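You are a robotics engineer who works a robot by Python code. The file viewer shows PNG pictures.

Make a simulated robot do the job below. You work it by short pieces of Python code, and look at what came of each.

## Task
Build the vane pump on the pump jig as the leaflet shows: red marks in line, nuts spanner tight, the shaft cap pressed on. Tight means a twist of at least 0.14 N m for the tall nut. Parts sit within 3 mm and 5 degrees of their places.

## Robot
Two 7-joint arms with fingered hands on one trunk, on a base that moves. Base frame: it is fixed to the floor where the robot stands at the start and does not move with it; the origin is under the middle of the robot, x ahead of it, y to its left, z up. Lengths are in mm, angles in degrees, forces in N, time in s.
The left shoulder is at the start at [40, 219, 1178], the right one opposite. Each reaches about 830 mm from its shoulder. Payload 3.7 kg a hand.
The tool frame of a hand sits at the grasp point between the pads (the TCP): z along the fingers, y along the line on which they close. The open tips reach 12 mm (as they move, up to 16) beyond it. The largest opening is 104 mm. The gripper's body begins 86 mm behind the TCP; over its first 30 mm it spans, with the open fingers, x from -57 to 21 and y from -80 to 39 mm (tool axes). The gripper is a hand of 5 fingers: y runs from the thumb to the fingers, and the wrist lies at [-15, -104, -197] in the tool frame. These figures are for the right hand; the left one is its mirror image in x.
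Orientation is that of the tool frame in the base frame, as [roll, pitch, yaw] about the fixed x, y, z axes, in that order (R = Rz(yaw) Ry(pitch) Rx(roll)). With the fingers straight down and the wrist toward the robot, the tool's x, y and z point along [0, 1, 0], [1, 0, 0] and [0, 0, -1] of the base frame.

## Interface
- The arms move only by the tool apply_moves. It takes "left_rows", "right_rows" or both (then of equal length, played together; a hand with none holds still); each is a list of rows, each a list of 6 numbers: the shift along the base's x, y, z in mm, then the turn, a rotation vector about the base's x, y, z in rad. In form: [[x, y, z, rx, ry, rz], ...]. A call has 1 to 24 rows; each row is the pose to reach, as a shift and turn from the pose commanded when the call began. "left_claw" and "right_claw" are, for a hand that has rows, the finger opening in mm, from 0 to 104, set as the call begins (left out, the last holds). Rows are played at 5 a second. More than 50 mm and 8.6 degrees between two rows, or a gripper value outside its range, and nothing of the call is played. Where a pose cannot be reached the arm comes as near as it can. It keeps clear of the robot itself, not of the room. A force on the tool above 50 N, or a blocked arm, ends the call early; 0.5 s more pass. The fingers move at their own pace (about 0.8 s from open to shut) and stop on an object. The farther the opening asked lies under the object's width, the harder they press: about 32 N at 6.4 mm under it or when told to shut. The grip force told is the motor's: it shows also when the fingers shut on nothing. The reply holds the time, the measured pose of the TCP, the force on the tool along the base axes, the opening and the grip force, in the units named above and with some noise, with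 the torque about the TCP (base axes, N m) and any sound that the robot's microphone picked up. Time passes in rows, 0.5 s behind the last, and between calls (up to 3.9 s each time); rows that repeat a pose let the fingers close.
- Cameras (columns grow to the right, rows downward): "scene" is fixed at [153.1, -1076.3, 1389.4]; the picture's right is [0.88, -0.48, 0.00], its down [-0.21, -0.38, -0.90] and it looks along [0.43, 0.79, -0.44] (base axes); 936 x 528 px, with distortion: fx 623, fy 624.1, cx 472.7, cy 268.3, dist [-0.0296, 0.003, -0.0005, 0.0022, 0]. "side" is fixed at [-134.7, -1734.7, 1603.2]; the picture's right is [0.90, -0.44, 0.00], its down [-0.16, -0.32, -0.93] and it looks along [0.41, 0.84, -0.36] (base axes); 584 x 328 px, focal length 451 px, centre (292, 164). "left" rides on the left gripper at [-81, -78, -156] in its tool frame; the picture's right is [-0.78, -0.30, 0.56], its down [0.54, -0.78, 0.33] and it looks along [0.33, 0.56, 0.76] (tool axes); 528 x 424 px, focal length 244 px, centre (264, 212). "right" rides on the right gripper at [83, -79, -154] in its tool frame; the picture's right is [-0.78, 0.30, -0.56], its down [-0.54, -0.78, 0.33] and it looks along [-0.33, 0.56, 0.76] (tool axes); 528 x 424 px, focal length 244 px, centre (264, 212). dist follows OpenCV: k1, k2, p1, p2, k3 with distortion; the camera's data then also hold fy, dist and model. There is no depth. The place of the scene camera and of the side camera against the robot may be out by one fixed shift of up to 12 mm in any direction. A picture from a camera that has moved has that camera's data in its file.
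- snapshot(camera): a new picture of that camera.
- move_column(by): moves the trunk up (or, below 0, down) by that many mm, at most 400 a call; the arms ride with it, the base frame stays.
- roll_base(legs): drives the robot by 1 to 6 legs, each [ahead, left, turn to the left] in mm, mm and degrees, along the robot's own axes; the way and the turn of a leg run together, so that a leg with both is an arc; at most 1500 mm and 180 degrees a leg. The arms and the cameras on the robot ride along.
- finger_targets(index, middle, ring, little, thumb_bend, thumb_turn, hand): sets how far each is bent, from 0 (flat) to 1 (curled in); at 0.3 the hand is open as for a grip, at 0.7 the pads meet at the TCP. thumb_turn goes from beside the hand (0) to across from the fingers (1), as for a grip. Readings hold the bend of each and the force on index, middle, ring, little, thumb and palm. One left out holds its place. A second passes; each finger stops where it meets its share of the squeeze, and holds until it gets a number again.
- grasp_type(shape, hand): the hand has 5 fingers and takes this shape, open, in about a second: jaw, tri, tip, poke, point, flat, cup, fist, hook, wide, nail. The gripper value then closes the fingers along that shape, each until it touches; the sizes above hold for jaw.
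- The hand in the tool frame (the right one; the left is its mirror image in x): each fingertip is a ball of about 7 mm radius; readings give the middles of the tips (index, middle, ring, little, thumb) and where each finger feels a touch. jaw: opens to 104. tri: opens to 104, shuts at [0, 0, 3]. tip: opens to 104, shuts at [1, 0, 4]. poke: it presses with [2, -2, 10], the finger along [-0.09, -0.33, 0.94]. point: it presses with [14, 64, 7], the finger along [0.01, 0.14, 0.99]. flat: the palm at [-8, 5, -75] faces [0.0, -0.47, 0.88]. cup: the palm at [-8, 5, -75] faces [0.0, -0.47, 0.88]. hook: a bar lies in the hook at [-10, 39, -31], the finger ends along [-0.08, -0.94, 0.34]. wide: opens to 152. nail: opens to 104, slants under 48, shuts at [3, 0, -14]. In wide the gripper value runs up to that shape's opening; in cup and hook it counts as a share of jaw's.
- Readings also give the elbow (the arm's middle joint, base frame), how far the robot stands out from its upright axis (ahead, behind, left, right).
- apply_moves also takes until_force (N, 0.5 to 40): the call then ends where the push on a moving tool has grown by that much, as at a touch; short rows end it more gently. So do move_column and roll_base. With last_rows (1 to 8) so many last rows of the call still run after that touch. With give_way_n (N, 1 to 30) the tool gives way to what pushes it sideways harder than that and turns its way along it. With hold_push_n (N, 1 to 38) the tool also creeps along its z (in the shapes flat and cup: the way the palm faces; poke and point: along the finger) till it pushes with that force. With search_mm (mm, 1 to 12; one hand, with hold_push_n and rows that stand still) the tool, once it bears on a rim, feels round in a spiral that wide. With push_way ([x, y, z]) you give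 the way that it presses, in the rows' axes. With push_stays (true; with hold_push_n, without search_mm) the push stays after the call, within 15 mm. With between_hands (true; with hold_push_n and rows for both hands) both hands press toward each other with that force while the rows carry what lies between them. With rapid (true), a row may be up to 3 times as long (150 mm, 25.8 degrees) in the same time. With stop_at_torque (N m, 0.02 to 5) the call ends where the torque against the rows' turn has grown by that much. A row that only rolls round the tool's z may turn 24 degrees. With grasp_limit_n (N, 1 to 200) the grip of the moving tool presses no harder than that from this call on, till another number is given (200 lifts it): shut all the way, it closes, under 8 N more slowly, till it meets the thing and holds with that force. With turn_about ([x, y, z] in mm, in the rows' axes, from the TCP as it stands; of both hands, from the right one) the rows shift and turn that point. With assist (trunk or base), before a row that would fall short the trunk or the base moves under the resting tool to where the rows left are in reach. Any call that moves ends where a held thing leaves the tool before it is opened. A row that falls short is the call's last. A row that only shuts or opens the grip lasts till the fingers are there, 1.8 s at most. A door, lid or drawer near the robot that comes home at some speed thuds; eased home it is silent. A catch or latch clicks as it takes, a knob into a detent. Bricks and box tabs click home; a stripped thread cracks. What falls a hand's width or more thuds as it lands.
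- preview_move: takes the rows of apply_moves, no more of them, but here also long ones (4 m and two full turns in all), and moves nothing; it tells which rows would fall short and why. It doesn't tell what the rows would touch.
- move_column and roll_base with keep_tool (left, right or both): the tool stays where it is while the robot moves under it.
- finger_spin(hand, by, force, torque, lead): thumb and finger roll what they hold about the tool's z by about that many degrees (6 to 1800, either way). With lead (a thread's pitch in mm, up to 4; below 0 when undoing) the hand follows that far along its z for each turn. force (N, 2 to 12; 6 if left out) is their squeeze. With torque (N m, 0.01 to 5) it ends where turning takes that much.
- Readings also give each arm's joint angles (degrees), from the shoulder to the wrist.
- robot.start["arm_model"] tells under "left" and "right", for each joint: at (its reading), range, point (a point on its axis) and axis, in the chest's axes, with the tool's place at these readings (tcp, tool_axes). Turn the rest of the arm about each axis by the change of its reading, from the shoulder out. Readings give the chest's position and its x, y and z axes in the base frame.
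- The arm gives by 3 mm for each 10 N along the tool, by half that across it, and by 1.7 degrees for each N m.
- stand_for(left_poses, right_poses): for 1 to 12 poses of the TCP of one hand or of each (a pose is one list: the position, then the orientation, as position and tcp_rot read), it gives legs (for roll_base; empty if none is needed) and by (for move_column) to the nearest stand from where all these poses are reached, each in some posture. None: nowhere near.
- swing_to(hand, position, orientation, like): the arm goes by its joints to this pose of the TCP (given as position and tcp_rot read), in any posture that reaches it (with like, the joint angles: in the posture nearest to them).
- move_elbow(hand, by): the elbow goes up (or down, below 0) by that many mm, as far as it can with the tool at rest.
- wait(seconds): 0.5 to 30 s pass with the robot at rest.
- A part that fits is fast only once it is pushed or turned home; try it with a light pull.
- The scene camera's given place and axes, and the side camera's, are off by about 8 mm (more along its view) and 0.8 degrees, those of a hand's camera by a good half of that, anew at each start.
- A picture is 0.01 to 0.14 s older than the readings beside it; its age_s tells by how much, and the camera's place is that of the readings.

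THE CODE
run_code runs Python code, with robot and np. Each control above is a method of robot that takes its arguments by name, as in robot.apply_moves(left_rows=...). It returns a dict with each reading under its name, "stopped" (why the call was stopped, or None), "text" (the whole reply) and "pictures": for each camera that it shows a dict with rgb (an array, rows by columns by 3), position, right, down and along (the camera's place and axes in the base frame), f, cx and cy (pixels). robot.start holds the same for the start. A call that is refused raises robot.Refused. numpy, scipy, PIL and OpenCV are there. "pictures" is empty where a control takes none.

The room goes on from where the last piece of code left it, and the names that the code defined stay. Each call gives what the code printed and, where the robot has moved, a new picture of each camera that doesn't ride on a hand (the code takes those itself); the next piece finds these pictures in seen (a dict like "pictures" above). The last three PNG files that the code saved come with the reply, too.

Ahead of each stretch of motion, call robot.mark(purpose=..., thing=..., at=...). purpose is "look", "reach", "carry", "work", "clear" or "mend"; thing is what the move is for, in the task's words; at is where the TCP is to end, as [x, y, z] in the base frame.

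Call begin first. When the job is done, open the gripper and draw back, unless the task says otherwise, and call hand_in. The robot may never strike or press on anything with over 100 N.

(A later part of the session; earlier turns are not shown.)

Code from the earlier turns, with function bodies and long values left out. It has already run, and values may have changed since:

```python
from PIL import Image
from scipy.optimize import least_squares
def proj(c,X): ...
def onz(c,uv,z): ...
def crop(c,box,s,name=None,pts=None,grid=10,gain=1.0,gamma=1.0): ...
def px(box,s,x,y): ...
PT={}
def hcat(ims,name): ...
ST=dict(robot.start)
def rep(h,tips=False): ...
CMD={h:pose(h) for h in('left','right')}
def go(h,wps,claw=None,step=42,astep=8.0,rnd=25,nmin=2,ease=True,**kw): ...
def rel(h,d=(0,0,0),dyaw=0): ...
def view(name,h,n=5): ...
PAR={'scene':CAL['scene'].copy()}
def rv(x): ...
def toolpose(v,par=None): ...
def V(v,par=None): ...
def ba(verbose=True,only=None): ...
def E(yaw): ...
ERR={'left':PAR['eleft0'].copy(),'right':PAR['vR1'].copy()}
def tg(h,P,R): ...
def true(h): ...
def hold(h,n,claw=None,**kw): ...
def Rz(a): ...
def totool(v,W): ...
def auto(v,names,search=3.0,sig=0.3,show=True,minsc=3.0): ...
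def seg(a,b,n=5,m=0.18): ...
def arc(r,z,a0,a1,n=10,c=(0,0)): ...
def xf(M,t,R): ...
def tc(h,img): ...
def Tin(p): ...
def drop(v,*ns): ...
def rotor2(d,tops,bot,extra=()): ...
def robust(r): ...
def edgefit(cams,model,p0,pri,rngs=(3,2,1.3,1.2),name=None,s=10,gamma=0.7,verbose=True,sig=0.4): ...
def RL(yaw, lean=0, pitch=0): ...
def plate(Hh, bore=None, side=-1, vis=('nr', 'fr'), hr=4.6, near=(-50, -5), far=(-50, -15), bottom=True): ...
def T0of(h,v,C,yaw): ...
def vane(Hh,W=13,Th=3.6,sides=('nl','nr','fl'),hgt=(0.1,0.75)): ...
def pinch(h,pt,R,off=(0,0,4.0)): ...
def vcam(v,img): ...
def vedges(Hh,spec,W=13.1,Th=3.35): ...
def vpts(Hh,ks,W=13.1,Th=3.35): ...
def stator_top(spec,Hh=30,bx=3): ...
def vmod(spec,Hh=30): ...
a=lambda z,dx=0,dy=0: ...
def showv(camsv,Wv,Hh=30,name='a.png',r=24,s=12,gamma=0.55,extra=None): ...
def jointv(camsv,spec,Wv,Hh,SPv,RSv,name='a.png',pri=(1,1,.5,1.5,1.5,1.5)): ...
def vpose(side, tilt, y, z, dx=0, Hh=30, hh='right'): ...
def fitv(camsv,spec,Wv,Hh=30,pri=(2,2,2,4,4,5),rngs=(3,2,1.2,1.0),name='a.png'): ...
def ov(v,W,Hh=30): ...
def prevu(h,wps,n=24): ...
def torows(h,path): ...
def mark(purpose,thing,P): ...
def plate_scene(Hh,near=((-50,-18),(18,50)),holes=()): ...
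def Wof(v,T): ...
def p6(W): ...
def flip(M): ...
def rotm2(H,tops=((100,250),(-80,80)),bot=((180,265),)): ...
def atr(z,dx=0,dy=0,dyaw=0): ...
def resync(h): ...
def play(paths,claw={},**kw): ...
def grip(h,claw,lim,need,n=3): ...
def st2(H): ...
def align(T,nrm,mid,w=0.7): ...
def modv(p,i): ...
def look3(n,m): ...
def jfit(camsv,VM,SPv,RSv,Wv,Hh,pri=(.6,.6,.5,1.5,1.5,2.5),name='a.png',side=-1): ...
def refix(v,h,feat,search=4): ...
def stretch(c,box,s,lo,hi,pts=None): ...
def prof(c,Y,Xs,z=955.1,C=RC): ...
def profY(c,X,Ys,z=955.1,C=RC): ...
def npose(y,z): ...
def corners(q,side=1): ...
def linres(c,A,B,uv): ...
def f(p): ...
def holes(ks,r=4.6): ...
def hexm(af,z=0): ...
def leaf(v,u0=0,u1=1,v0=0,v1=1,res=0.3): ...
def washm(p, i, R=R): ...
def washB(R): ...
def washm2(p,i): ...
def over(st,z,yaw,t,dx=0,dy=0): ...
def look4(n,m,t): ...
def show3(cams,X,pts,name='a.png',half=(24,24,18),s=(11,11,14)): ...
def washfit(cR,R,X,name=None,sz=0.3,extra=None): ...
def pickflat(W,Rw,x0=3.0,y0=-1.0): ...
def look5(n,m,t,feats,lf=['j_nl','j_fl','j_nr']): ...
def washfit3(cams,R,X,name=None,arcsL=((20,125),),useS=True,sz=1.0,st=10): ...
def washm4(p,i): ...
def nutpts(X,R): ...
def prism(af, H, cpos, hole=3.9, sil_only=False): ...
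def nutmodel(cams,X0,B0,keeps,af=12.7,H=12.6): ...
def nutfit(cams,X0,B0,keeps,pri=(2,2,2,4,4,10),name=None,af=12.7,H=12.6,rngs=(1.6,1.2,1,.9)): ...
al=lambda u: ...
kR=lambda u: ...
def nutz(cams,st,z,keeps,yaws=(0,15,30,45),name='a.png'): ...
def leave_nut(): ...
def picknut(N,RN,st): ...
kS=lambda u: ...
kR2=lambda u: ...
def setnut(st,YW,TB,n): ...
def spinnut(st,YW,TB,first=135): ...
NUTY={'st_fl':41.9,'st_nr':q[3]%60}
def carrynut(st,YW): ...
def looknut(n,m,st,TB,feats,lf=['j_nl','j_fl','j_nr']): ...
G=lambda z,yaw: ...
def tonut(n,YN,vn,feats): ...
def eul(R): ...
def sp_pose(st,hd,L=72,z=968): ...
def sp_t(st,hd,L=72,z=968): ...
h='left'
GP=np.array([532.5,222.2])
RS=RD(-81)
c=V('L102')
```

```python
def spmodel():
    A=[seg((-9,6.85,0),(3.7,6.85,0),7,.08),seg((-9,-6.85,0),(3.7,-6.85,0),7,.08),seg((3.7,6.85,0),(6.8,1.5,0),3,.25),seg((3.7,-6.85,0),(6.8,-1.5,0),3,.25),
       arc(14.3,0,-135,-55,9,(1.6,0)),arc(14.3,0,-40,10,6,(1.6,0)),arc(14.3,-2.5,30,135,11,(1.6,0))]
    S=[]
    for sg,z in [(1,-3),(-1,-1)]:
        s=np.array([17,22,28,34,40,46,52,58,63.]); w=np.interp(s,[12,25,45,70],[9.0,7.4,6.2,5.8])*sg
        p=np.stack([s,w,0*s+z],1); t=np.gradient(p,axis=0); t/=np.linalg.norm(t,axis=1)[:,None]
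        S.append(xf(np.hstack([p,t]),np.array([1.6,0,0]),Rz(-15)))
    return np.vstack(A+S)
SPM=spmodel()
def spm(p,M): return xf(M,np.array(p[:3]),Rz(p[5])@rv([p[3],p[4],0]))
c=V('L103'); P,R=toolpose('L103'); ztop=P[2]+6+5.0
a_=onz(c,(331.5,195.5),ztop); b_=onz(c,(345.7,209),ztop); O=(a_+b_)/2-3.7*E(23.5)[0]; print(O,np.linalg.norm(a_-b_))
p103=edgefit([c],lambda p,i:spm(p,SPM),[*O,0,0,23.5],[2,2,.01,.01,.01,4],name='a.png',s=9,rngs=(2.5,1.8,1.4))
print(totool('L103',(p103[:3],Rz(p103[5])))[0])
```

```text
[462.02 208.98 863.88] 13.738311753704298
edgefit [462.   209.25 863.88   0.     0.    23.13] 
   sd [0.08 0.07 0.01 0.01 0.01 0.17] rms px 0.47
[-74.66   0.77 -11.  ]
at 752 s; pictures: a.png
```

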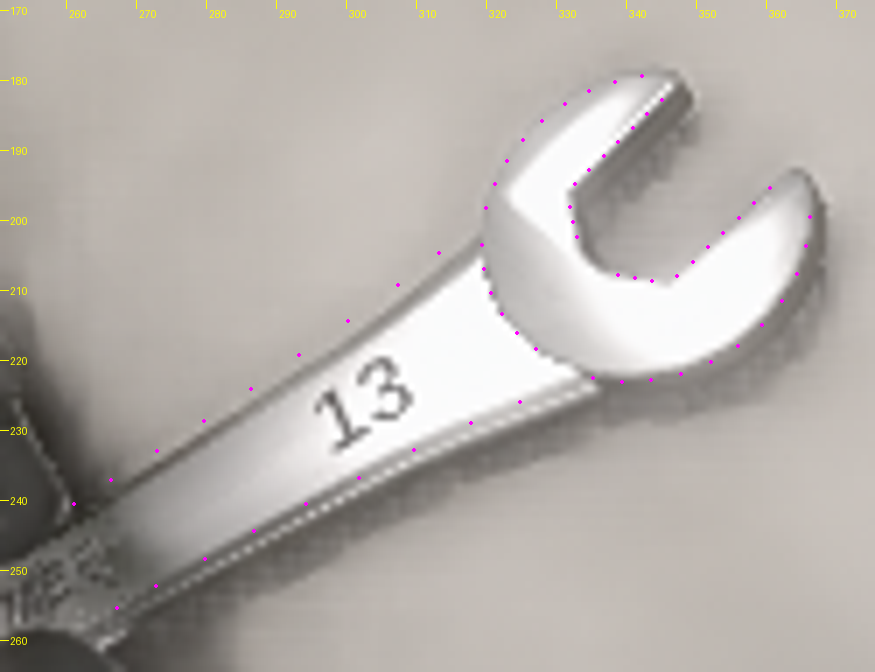

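```python
hcat([crop(V('L103'),(290,174,378,240),10,grid=10,gamma=1.3),crop(V('L104'),(290,174,378,240),10,grid=10,gamma=1.3)],'a.png')
hcat([crop(V('L103'),(218,236,282,284),13,grid=10,gamma=0.7),crop(V('L104'),(218,236,282,284),13,grid=10,gamma=0.6)],'b.png')
```

```text
at 752 s; pictures: a.png, b.png
```

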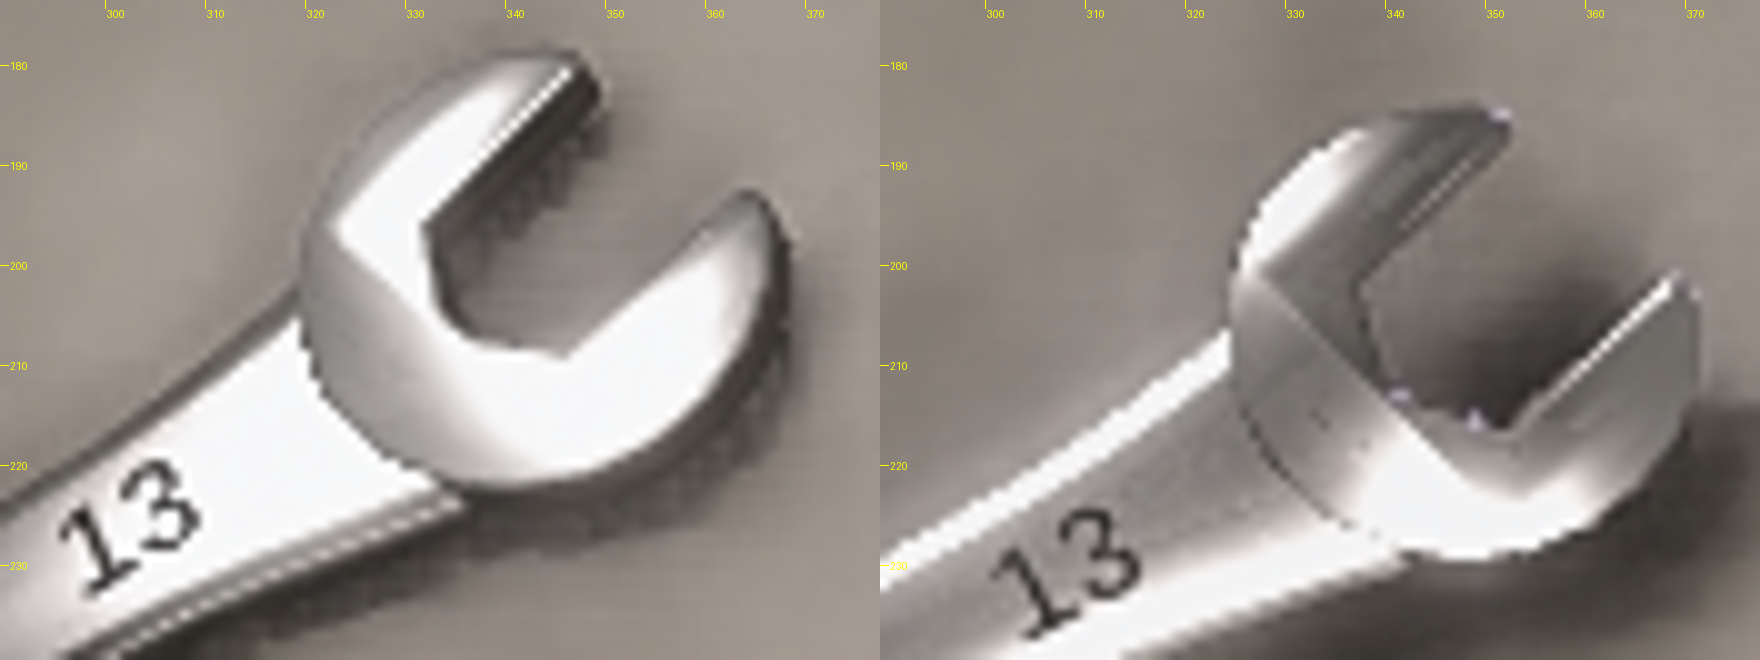

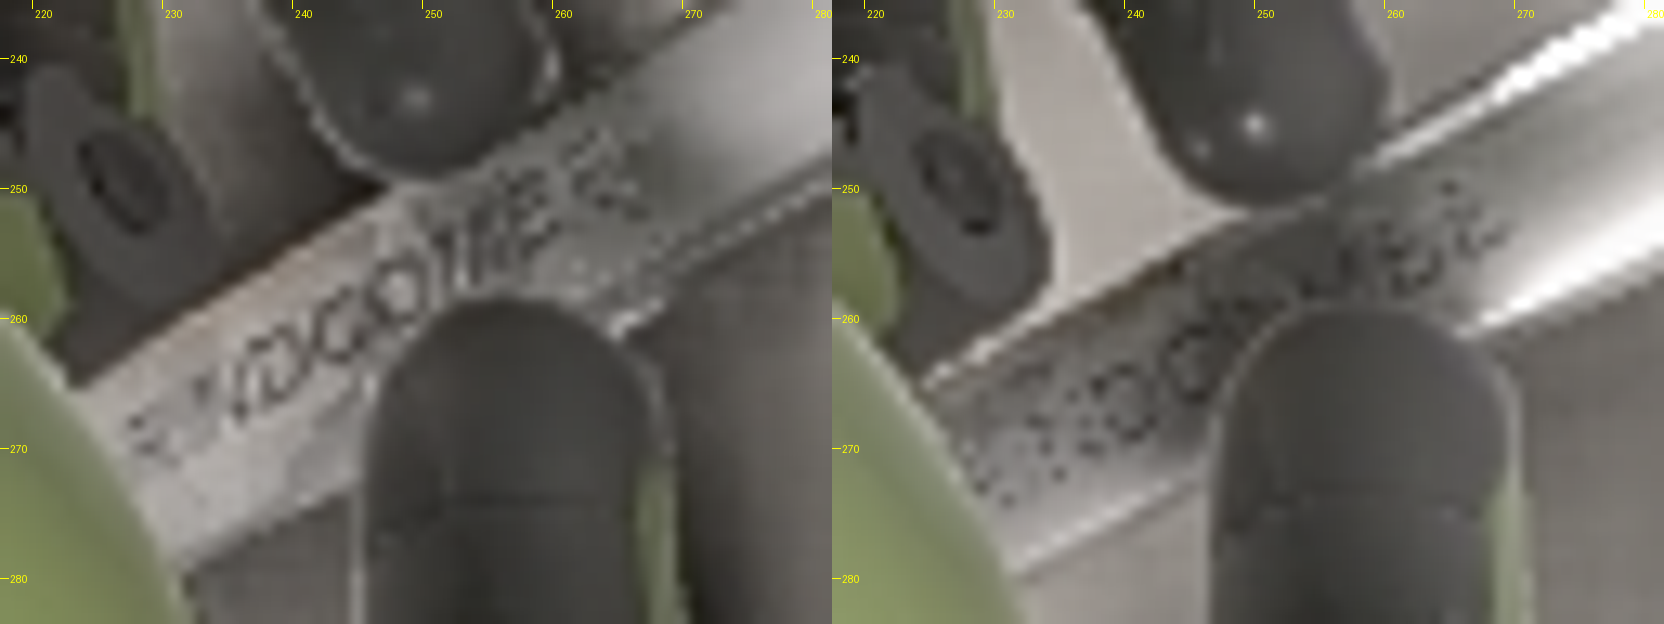

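```python
A1={'a':(424,228),'b':(565,357),'d':(577,60),'c':(742,190),'1t':(75,512),'1l':(88,592),'1r':(135,563),'3c':(165,505),'3b':(152,548),'3t':(125,482)}
A2={'a':(475,290),'b':(627,434),'d':(617,115),'c':(793,274),'1t':(128,552),'1l':(145,636),'1r':(192,609),'3c':(227,553),'3b':(212,596),'3t':(183,528)}
U1={k:np.array(px((290,174),10,*v)) for k,v in A1.items()}; U2={k:np.array(px((290,174),10,*v)) for k,v in A2.items()}
for k,v,w in [('D',(275,365),(293,402)),('B',(530,208),(578,265))]: U1[k]=np.array(px((218,236),13,*v)); U2[k]=np.array(px((218,236),13,*w))
c1=V('L103'); SPF={}
for k,u in U1.items():
    dz={'a':0,'b':0,'c':-0.5,'d':-0.3}.get(k,-0.8); SPF[k]=Rz(p103[5]).T@(onz(c1,u,p103[2]+dz)-p103[:3])
print({k:np.round(v,1) for k,v in SPF.items()})
def spR(p): return Rz(p[5]-15)@rv([p[3],p[4],0])@Rz(15)   # roll about the shank, pitch about the pinch axis
def sppnp(obs,p0,pri=(20,20,20,30,30,30),sig=0.35):
    def f(p):
        r=[]
        for c,U in obs: r.append(((proj(c,np.array([SPF[k] for k in U])@spR(p).T+p[:3])-np.array(list(U.values())))/sig).ravel())
        return np.concatenate(r+[(p-p0)/np.array(pri)])
    s=least_squares(f,np.array(p0,float)); print(s.x,'\n sd',np.sqrt(np.diag(np.linalg.inv(s.jac.T@s.jac))),'rms',sig*np.sqrt(np.mean(s.fun[:-6]**2))); return s.x
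p0=p103+[0,0,24,0,0,0]
p104=sppnp([(V('L104'),U2)],p0)
P,R=toolpose('L104'); print('head in tool',R.T@(p104[:3]-P),'grip pt in tool',R.T@(p104[:3]+spR(p104)@(Rz(-15)@[71,1,-2.5])-P))
P,R=toolpose('L103'); print('before',R.T@(p103[:3]-P),R.T@(p103[:3]+spR(p103)@(Rz(-15)@[71,1,-2.5])-P))
```

```text
{'a': array([ 3.7, -6.5,  0. ]), 'b': array([3.7, 6.9, 0. ]), 'd': array([-10.4,  -7.6,  -0.3]), 'c': array([-10.5,   6.7,  -0.5]), '1t': array([ 33.1, -10.1,  -0.8]), '1l': array([35.9, -5. , -0.8]), '1r': array([32.2, -4.1, -0.8]), '3c': array([28.2, -5.6, -0.8]), '3b': array([30.7, -4. , -0.8]), '3t': array([29.2, -9. , -0.8]), 'D': array([ 85.8, -21.5,  -0.8]), 'B': array([ 67.3, -16.8,  -0.8])}
[461.78 210.17 877.45 -23.91  -7.18  23.41] 
 sd [0.16 0.34 0.7  6.92 0.69 0.44] rms 0.39410168882112284
head in tool [-74.73  -0.18  -0.58] grip pt in tool [-3.93 -1.18 -6.52]
before [-74.66   0.77 -11.  ] [-3.65  0.84 -8.5 ]
at 752 s; pictures: none, as the robot has not moved
```

```python
mark('mend','spanner',(535,222,853))
go(h,[rel(h,(0,0,-21.5))],step=6,until_force=3); rep(h,True); print(true(h)[0])
hold(h,1,claw=22,grasp_limit_n=5); rep(h,True)
view('L105','left',8); PAR['vL105']=ERR[h].copy()
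crop(V('L105'),(210,160,390,320),5,'a.png',grid=20,gamma=0.8)
```

```text
ENDED EARLY stopped in row 5 (left hand): the force on the tool changed by as much as was asked; the commanded pose now lies on the row's line, as far along as the tool got
left t 753.7 P [535.6 222.2 858.9] yaw -81.0 z [-0.  0. -1.] F [1.5, -0.5, -0.6] T [-0.01, 0.01, 0.02] w 5.2 ff [20.2, 0.1, 0.0, 0.0, 17.4, 0.1] q [77.8, 73.7, -113.6, 51.3, 146.8, -76.9, -121.8] stop stopped in row 5 (left hand): the force on the tool changed by as much as was asked; the commanded pose now lies on the row's line, as far along as the tool got
  tips [[-5.3, 8.3, -15.0], [9.4, -1.6, -58.7], [25.8, -3.8, -64.7], [36.4, -5.9, -70.6], [-4.0, -12.8, -13.7]] bend [0.76, 1.0, 1.0, 1.0, 0.5, 1.0]
[535.62 221.68 858.86]
left t 755.0 P [535.3 222.3 858.7] yaw -81.0 z [ 0.  0. -1.] F [0.0, 0.3, 0.0] T [-0.02, -0.03, -0.03] w 22.5 ff [0.0, 0.0, 0.1, 0.1, 0.1, 0.0] q [77.8, 73.8, -113.6, 51.3, 146.9, -76.9, -121.9] stop None
  tips [[-2.5, 18.0, -14.1], [9.6, -4.4, -48.2], [24.7, -5.4, -56.9], [37.7, -8.4, -62.1], [-2.2, -19.6, -14.5]] bend [0.72, 0.93, 0.96, 0.97, 0.5, 1.0]
at 755 s; pictures: scene, side, a.png
```

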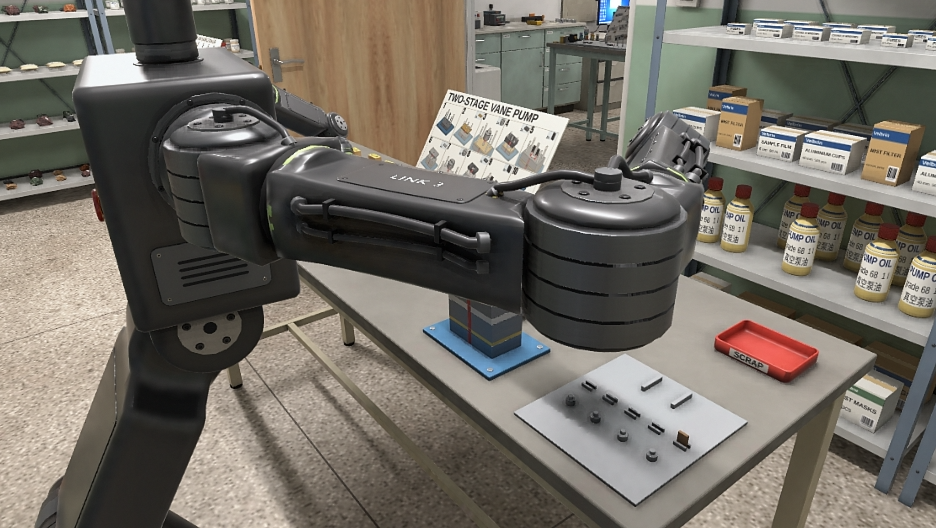

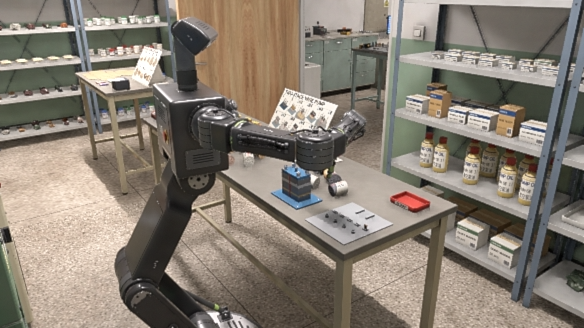

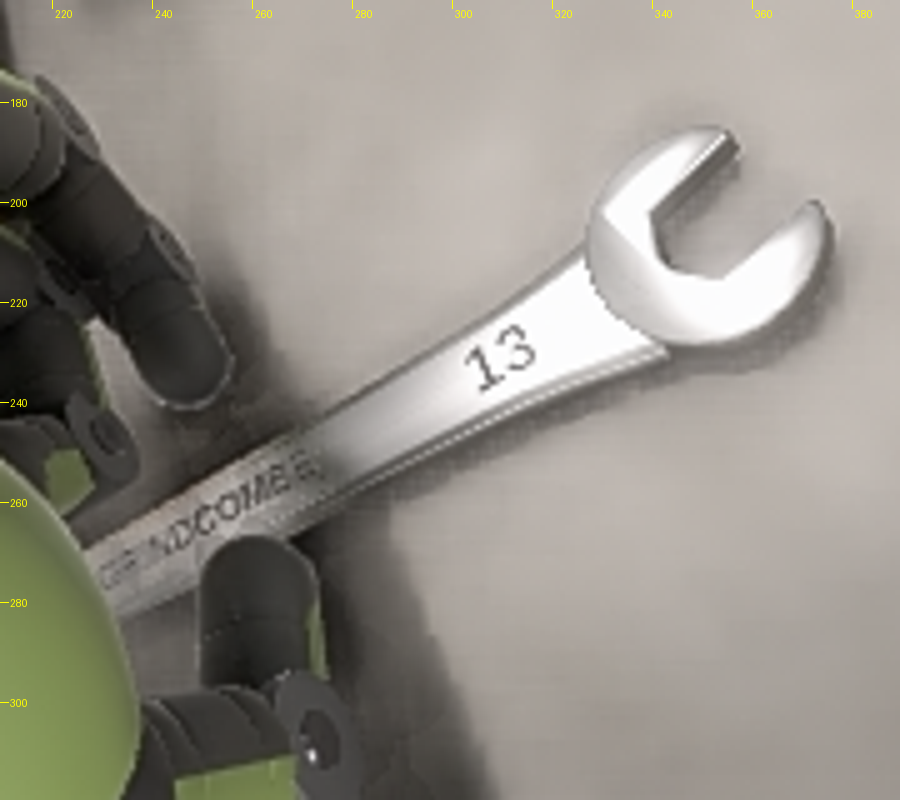

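```python
c=V('L105'); p105=edgefit([c],lambda p,i:spm(p,SPM[:35]),[460.5,210,863.9,0,0,23.5],[3,3,.01,.01,.01,4],s=9,rngs=(3,2,1.4),name='b.png')
g=p105[:3]+Rz(p105[5])@np.array(SPF['D']*0.15+SPF['B']*0.85); print('shank centre at lettering',g, np.linalg.norm(g[:2]-p105[:2]))
u=E(p105[5]-15)[0]; GP=(g+u*(70.0-(g-p105[:3])@u))[:2]; print(GP)
RS=RL(p105[5]-15-90,0,2.5)
go(h,[pinch(h,(*GP,861.5),RS,(-3,-1,-6))],step=5,nmin=2); rep(h)
hold(h,6,hold_push_n=3.5); rep(h,True)
hold(h,6,claw=0,grasp_limit_n=5,hold_push_n=3.5); rep(h,True)
view('L106','left',8); PAR['vL106']=ERR[h].copy()
mark('carry','spanner',(600,-250,968))
go(h,[rel(h,(0,0,24))],step=8,ease=False); rep(h,True); print(ST['left_finger_force'])
view('L107','left',10); PAR['vL107']=ERR[h].copy()
hcat([crop(V('L106'),(210,160,390,320),5,grid=20,gamma=0.8),crop(V('L107'),(210,160,390,320),5,grid=20,gamma=0.8)],'a.png')
```

```text
edgefit [460.05 212.73 863.9   -0.    -0.    21.1 ] 
   sd [0.09 0.08 0.01 0.01 0.01 1.28] rms px 0.34
shank centre at lettering [531.72 221.64 863.1 ] 72.22168270445825
[529.52 221.41]
left t 755.9 P [532.9 221.2 857.3] yaw -83.8 z [ 0.01 -0.04 -1.  ] F [-0.2, -0.3, -1.4] T [0.04, 0.0, -0.02] w 22.5 ff [0.1, 0.0, 0.1, 0.0, 0.0, 0.1] q [75.1, 71.9, -112.8, 47.0, 149.7, -80.8, -126.7] stop None
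left t 757.2 P [533.4 220.9 852.4] yaw -83.7 z [ 0.01 -0.04 -1.  ] F [-1.6, 0.8, 2.4] T [0.1, 0.01, 0.0] w 22.5 ff [0.0, 0.1, 0.0, 0.1, 2.8, 0.1] q [74.5, 71.5, -112.7, 46.5, 150.0, -80.6, -127.0] stop None
  tips [[-2.5, 18.0, -14.1], [9.6, -4.4, -48.2], [24.9, -6.7, -55.5], [36.2, -8.7, -62.2], [-2.4, -19.5, -15.0]] bend [0.72, 0.93, 0.95, 0.96, 0.5, 1.0]
left t 759.0 P [533.  220.5 852.1] yaw -83.7 z [ 0.01 -0.04 -1.  ] F [-0.2, 1.1, 3.8] T [-0.01, 0.0, -0.01] w 8.7 ff [5.5, 0.0, 0.0, 0.0, 6.0, 0.0] q [74.4, 71.5, -112.6, 46.6, 150.0, -80.6, -127.0] stop None
  tips [[-2.8, 9.5, -14.1], [8.5, -3.0, -56.1], [25.0, -6.7, -62.5], [36.2, -8.5, -67.6], [-2.2, -12.6, -16.0]] bend [0.74, 0.99, 1.0, 1.0, 0.5, 1.0]
left t 760.1 P [532.8 221.5 875. ] yaw -83.7 z [ 0.01 -0.04 -1.  ] F [0.2, 0.2, -0.3] T [0.0, -0.01, 0.0] w 6.1 ff [4.4, 0.0, 0.1, 0.0, 4.1, 0.0] q [78.0, 74.1, -111.5, 50.1, 146.5, -81.7, -123.7] stop None
  tips [[-3.7, 7.6, -14.4], [8.3, -2.6, -56.4], [25.1, -5.5, -64.0], [37.2, -5.5, -68.9], [-3.5, -13.4, -14.1]] bend [0.75, 1.0, 1.0, 1.0, 0.5, 1.0]
4.8
at 760 s; pictures: scene, side, b.png, a.png
```

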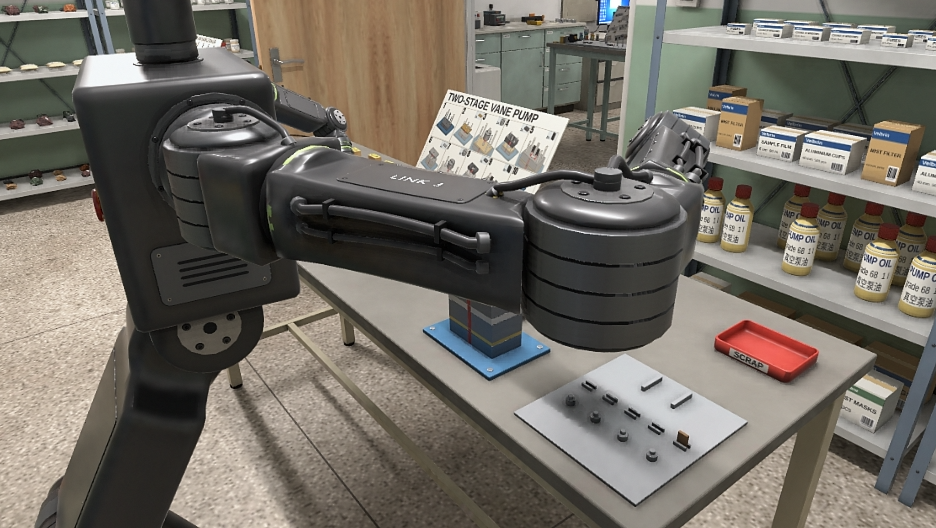

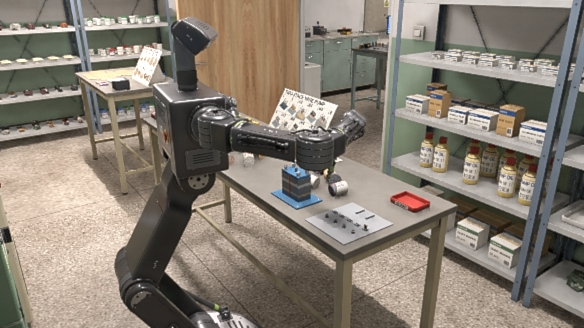

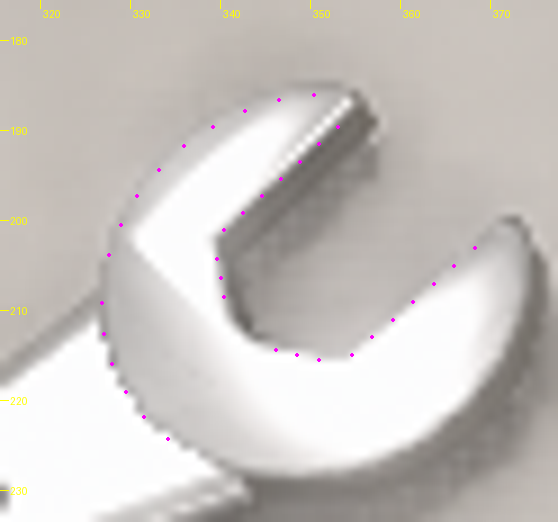

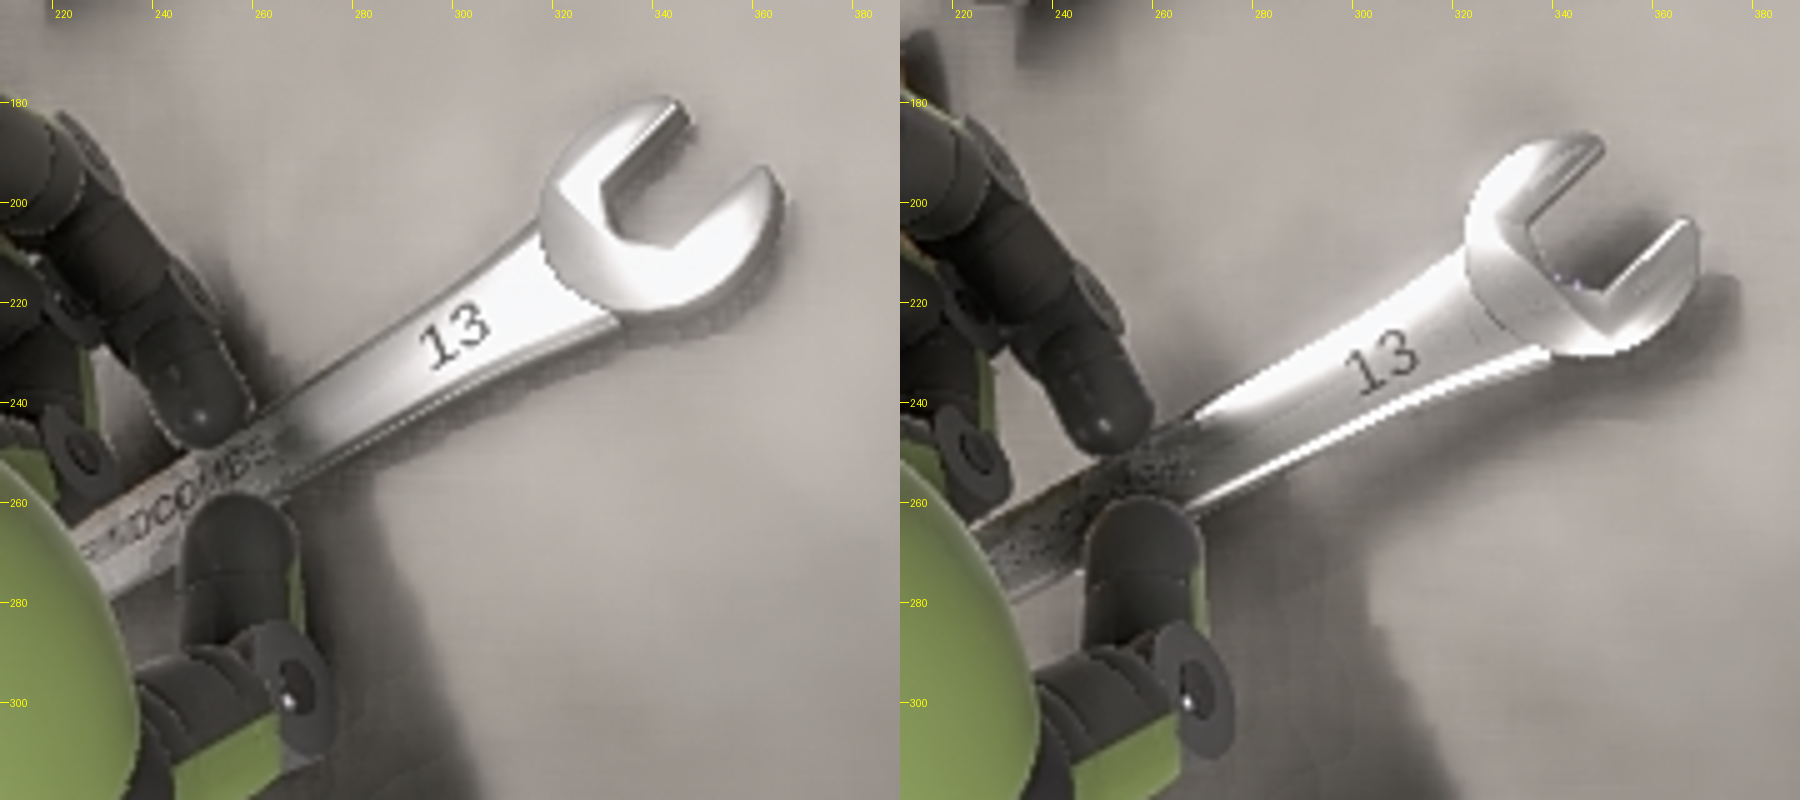

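```python
hcat([crop(V('L107'),(290,174,378,240),10,grid=10,gamma=1.3),crop(V('L107'),(218,236,282,284),13,grid=10,gamma=0.5)],'a.png')
```

```text
at 760 s; pictures: a.png
```

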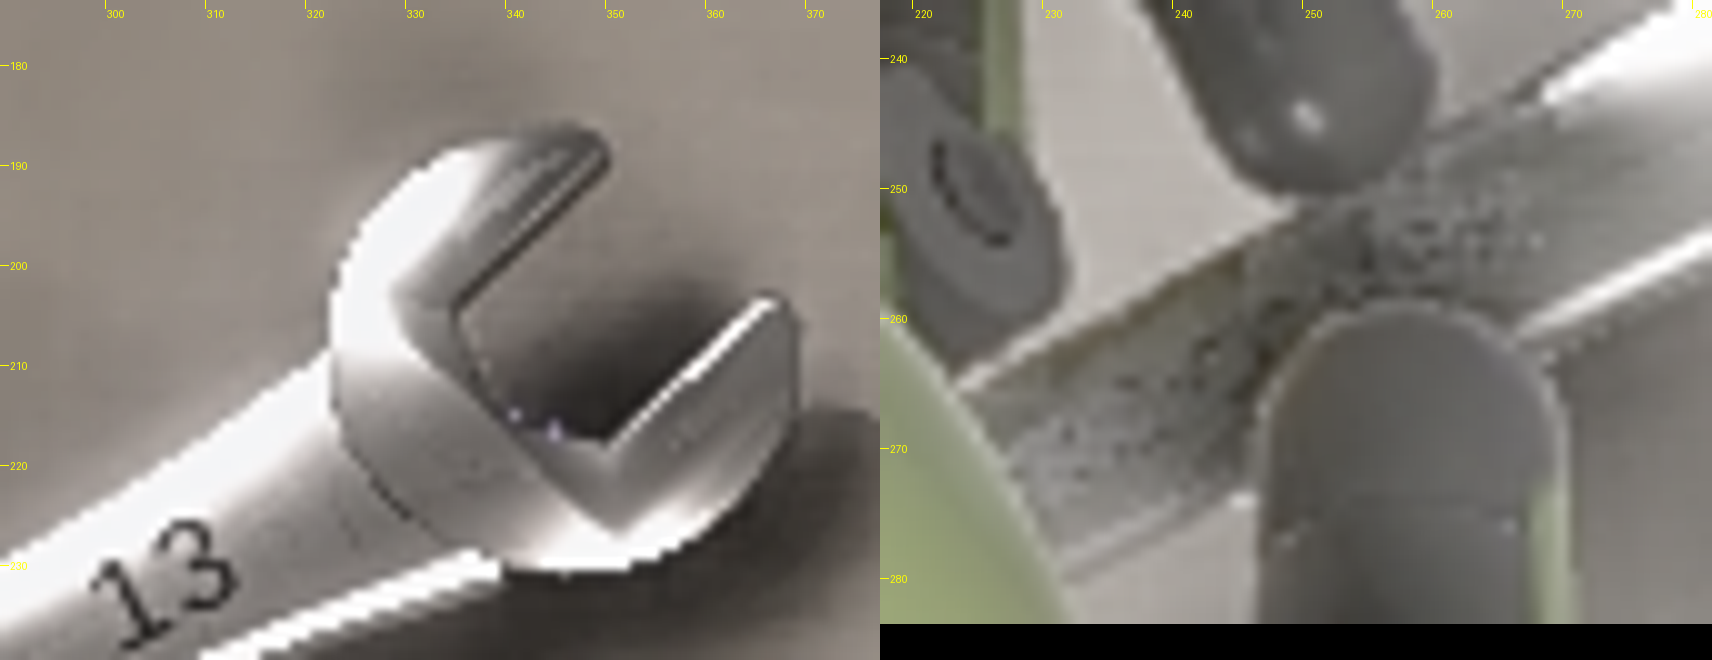

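```python
A3={'a':(452,310),'b':(607,452),'d':(603,140),'c':(773,292),'1t':(108,568),'1l':(124,648),'1r':(170,620),'3c':(207,565),'3b':(191,606),'3t':(163,540)}
U3={k:np.array(px((290,174),10,*v)) for k,v in A3.items()}; U3['D']=np.array(px((218,236),13,245,402))
p107=sppnp([(V('L107'),U3)],[460,212,877,-27,-7,21],pri=(20,20,20,3,30,30))
P,R=toolpose('L107'); TS=totool('L107',(p107[:3],spR(p107))); print('head in tool',TS[0],'grip',R.T@(p107[:3]+spR(p107)@(Rz(-15)@[69,1,-2.5])-P))
def spt(P,yaw,T=None,roll=0,pitch=0):
    t,Rs=TS if T is None else T; R=spR([0,0,0,roll,pitch,yaw])@Rs.T; return tg('left',np.array(P,float)-R@t,R)
def nutp(st,z,tj,out=0,side=0): return np.array([*PT[st][:2],z])+out*E(tj)[0]+side*E(tj)[1]
for st,tjs in [('st_fl',(78,40,0)),('st_nl',(104,75,52)),('st_fr',(55,20,-20)),('st_nr',(-26,-45,-70))]:
    print(st); prevu('left',[tg('left',(600,50,1010),CMD['left'][1]),spt(nutp(st,1010,tjs[0],20),tjs[0])]+[spt(nutp(st,979,tj),tj) for tj in tjs])
```

```text
[460.01 212.95 876.69 -25.53  -9.56  20.11] 
 sd [0.15 0.36 0.66 2.71 0.66 0.32] rms 0.43572046772926254
head in tool [-73.02  -0.26   0.35] grip [-4.49 -1.04 -8.13]
st_fl
26 rows: every row is in reach
left fingertips at the last pose, as now bent (base frame): [[632.0, -344.0, 976.0], [648.0, -356.0, 1017.0], [666.0, -359.0, 1022.0], [678.0, -363.0, 1025.0], [638.0, -325.0, 985.0]]
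st_nl
25 rows: every row is in reach
left fingertips at the last pose, as now bent (base frame): [[591.0, -288.0, 976.0], [610.0, -282.0, 1017.0], [624.0, -271.0, 1022.0], [634.0, -263.0, 1025.0], [580.0, -271.0, 985.0]]
st_fr
27 rows: every row is in reach
left fingertips at the last pose, as now bent (base frame): [[631.0, -446.0, 976.0], [643.0, -462.0, 1017.0], [658.0, -472.0, 1022.0], [668.0, -479.0, 1025.0], [644.0, -430.0, 985.0]]
st_nr
26 rows: left hand would fall short: row 21, 22, 23, 24 (row 21: the arm would meet the other arm; short by 8.0 mm and 6.0 degrees; the last pose is in reach with the trunk moved by -50.0 mm; with assist the robot looks for a place from which the rows are in reach)
left fingertips at the last pose, as now bent (base frame): [[538.0, -475.0, 976.0], [533.0, -494.0, 1017.0], [535.0, -512.0, 1022.0], [536.0, -525.0, 1025.0], [559.0, -474.0, 985.0]]
at 760 s; pictures: scene, side
```

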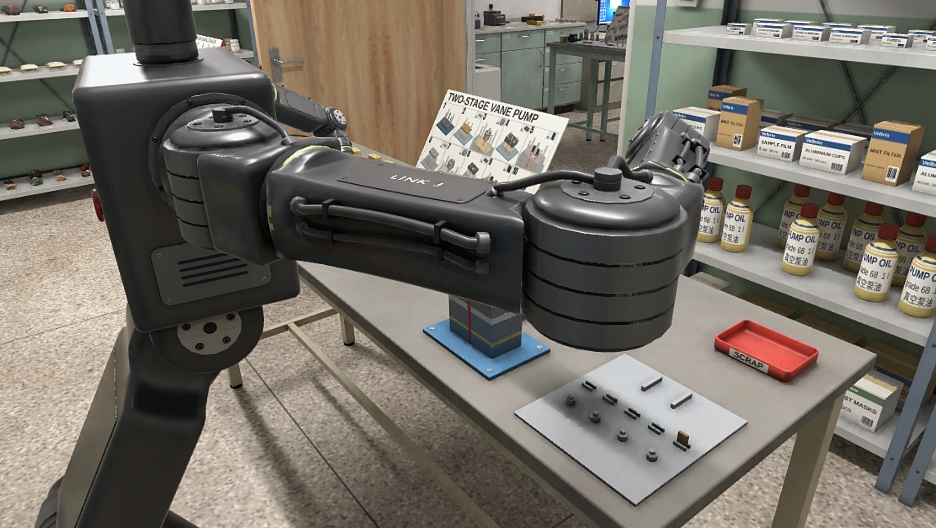

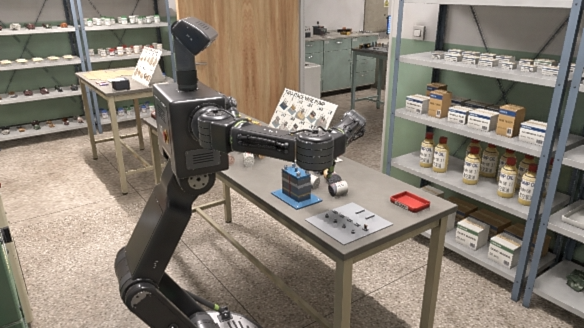

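```python
h='left'; TJ=104
tgt=spt(nutp('st_nl',991,TJ,27),TJ)
mark('carry','spanner',true(h)[0]*0+spt(nutp('st_nl',979,TJ),TJ)[0])
wps=[spt((462,208,935),24,roll=-14,pitch=-5),spt((495,120,1005),38),spt((520,-120,1012),80),spt(nutp('st_nl',1003,TJ,50),TJ),tgt]
r=prevu(h,wps); assert 'every row is in reach' in r['text']
go(h,wps,step=32,astep=6.5,claw=0,grasp_limit_n=15); rep(h,True); print(ST['left_finger_force'])
view('L108','left',10); view('R104','right',10); PAR['vR104']=PAR['vR103'].copy()
auto('R104',['j_nl','j_nr'],3,minsc=5,show=False); auto('L108',['j_nl','j_fl','j_nr','j_fr'],4,minsc=5); ba(False); print(PAR['vL108'],PAR['vR104'])
hcat([crop(V('L108'),(0,0,528,424),1.8,grid=50),crop(V('R104'),(180,20,400,240),3.5,grid=20)],'a.png')
```

```text
15 rows: every row is in reach
left fingertips at the last pose, as now bent (base frame): [[533.0, -226.0, 988.0], [540.0, -208.0, 1029.0], [540.0, -190.0, 1034.0], [540.0, -177.0, 1037.0], [513.0, -225.0, 997.0]]
left t 765.0 P [ 522.7 -223.2  978.8] yaw -1.9 z [-0.39 -0.15 -0.91] F [0.5, 0.0, -1.1] T [-0.01, -0.01, 0.01] w 2.2 ff [13.5, 0.1, 0.1, 0.0, 13.5, 0.0] q [98.3, 46.0, -106.8, 129.1, 73.7, -68.4, 89.5] stop None
  tips [[-2.9, 8.4, -12.3], [7.9, -2.1, -58.4], [24.9, -3.4, -65.6], [37.0, -5.6, -70.9], [-3.2, -13.2, -13.5]] bend [0.75, 1.0, 1.0, 1.0, 0.5, 1.0]
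14.8
[-0.94 -0.83  2.37 -0.05  0.11  0.08] [-1.92 -0.65 -2.25  0.43 -1.   -1.6 ]
at 765 s; pictures: scene, side, f.png, a.png
```

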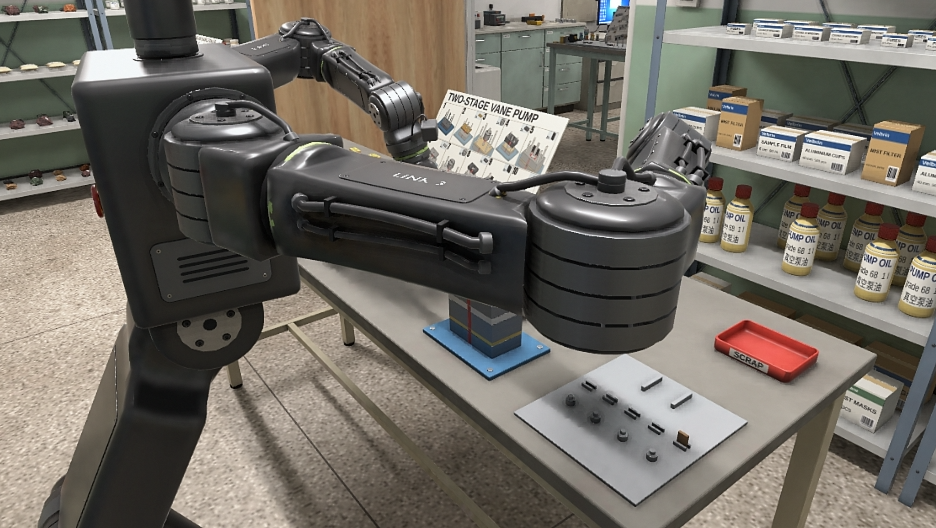

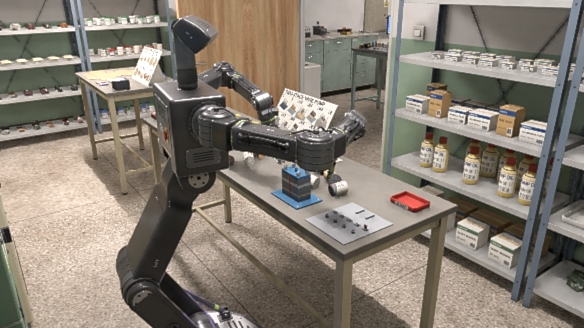

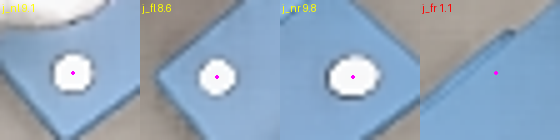

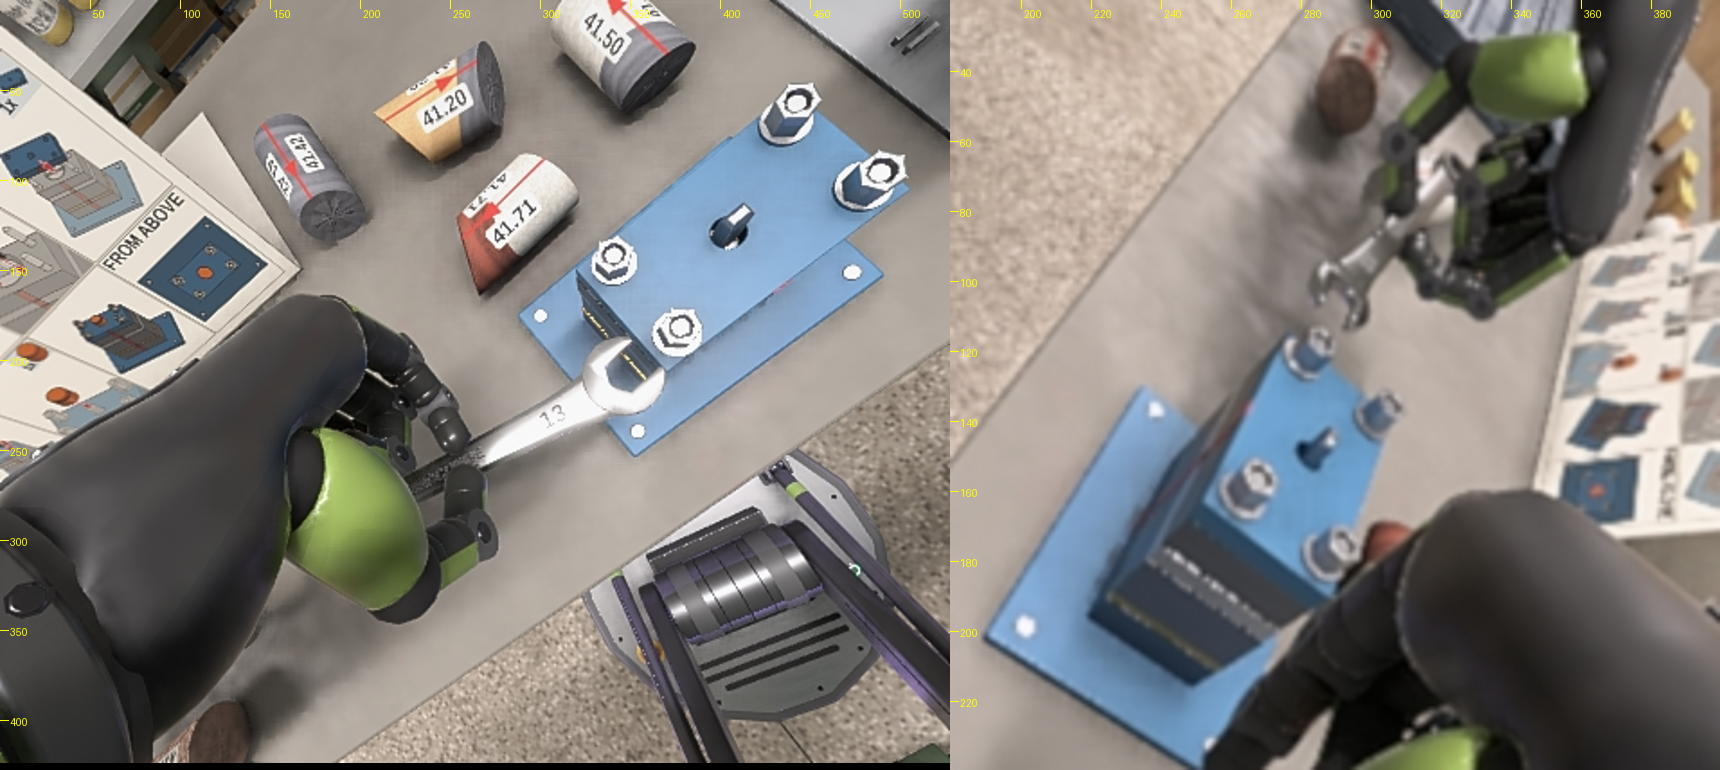

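```python
ERR[h]=PAR['vL108'].copy(); cL=V('L108'); cR=V('R104')
hcat([crop(cL,(295,165,395,245),10,grid=10,gamma=1.5),crop(cR,(275,80,315,128),17,grid=10,gamma=0.9)],'a.png')
def nutyaw(c,st,y0=None,name=None,z=982.0):
    def mm(p,i):
        cp=Rz(p[3]).T@(c['position']-p[:3]); Vx,vis=prism(12.8,12,Rz(yy).T@(c['position']-np.array([*PT[st][:2],z]))); out=[];dz=np.array([0,0,-12.])
        for i in range(6):
            out.append(seg(Vx[i],Vx[i+1],5,.15))
            if vis[i]: out.append(seg(Vx[i]+dz,Vx[i+1]+dz,5,.15))
            if vis[i] or vis[i-1]: out.append(seg(Vx[i],Vx[i]+dz,4,.2))
        return xf(np.vstack(out),p[:3],Rz(p[3]))
    yy=NUTY[st] if y0 is None else y0
    for k in range(2):
        p=edgefit([c],mm,[*PT[st][:2],z,yy],[1,1,.3,15],rngs=(1.6,1.2,1,.9),name=name,s=10,gamma=2.0,verbose=k==1); yy=p[3]
    return p
ims=[]
for st in ['st_nl','st_fl','st_fr','st_nr']:
    p=nutyaw(cL,st,name='n.png'); ims.append(Image.open('n.png').copy()); print(st,PT[st])
    NUTY[st]=p[3]%60
hcat(ims,'b.png'); print(NUTY)
```

```text
edgefit [ 528.95 -322.48  981.89   26.74] 
   sd [0.07 0.09 0.29 1.22] rms px 0.25
st_nl [ 529.   -322.44  980.65]
edgefit [ 566.4  -316.45  981.91   46.55] 
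   sd [0.1  0.08 0.29 1.05] rms px 0.26
st_fl [ 566.41 -316.28  980.58]
edgefit [ 579.69 -397.78  981.7    22.22] 
   sd [0.12 0.19 0.28 0.96] rms px 0.35
st_fr [ 579.44 -397.21  980.77]
edgefit [ 542.   -403.75  981.66    5.75] 
   sd [0.07 0.19 0.28 1.05] rms px 0.34
st_nr [ 541.98 -403.4   980.65]
{'st_fl': np.float64(46.550313785534904), 'st_nr': np.float64(5.750565923486066), 'st_nl': np.float64(26.744652131376778), 'st_fr': np.float64(22.221960106801287)}
at 765 s; pictures: a.png, n.png, b.png
```

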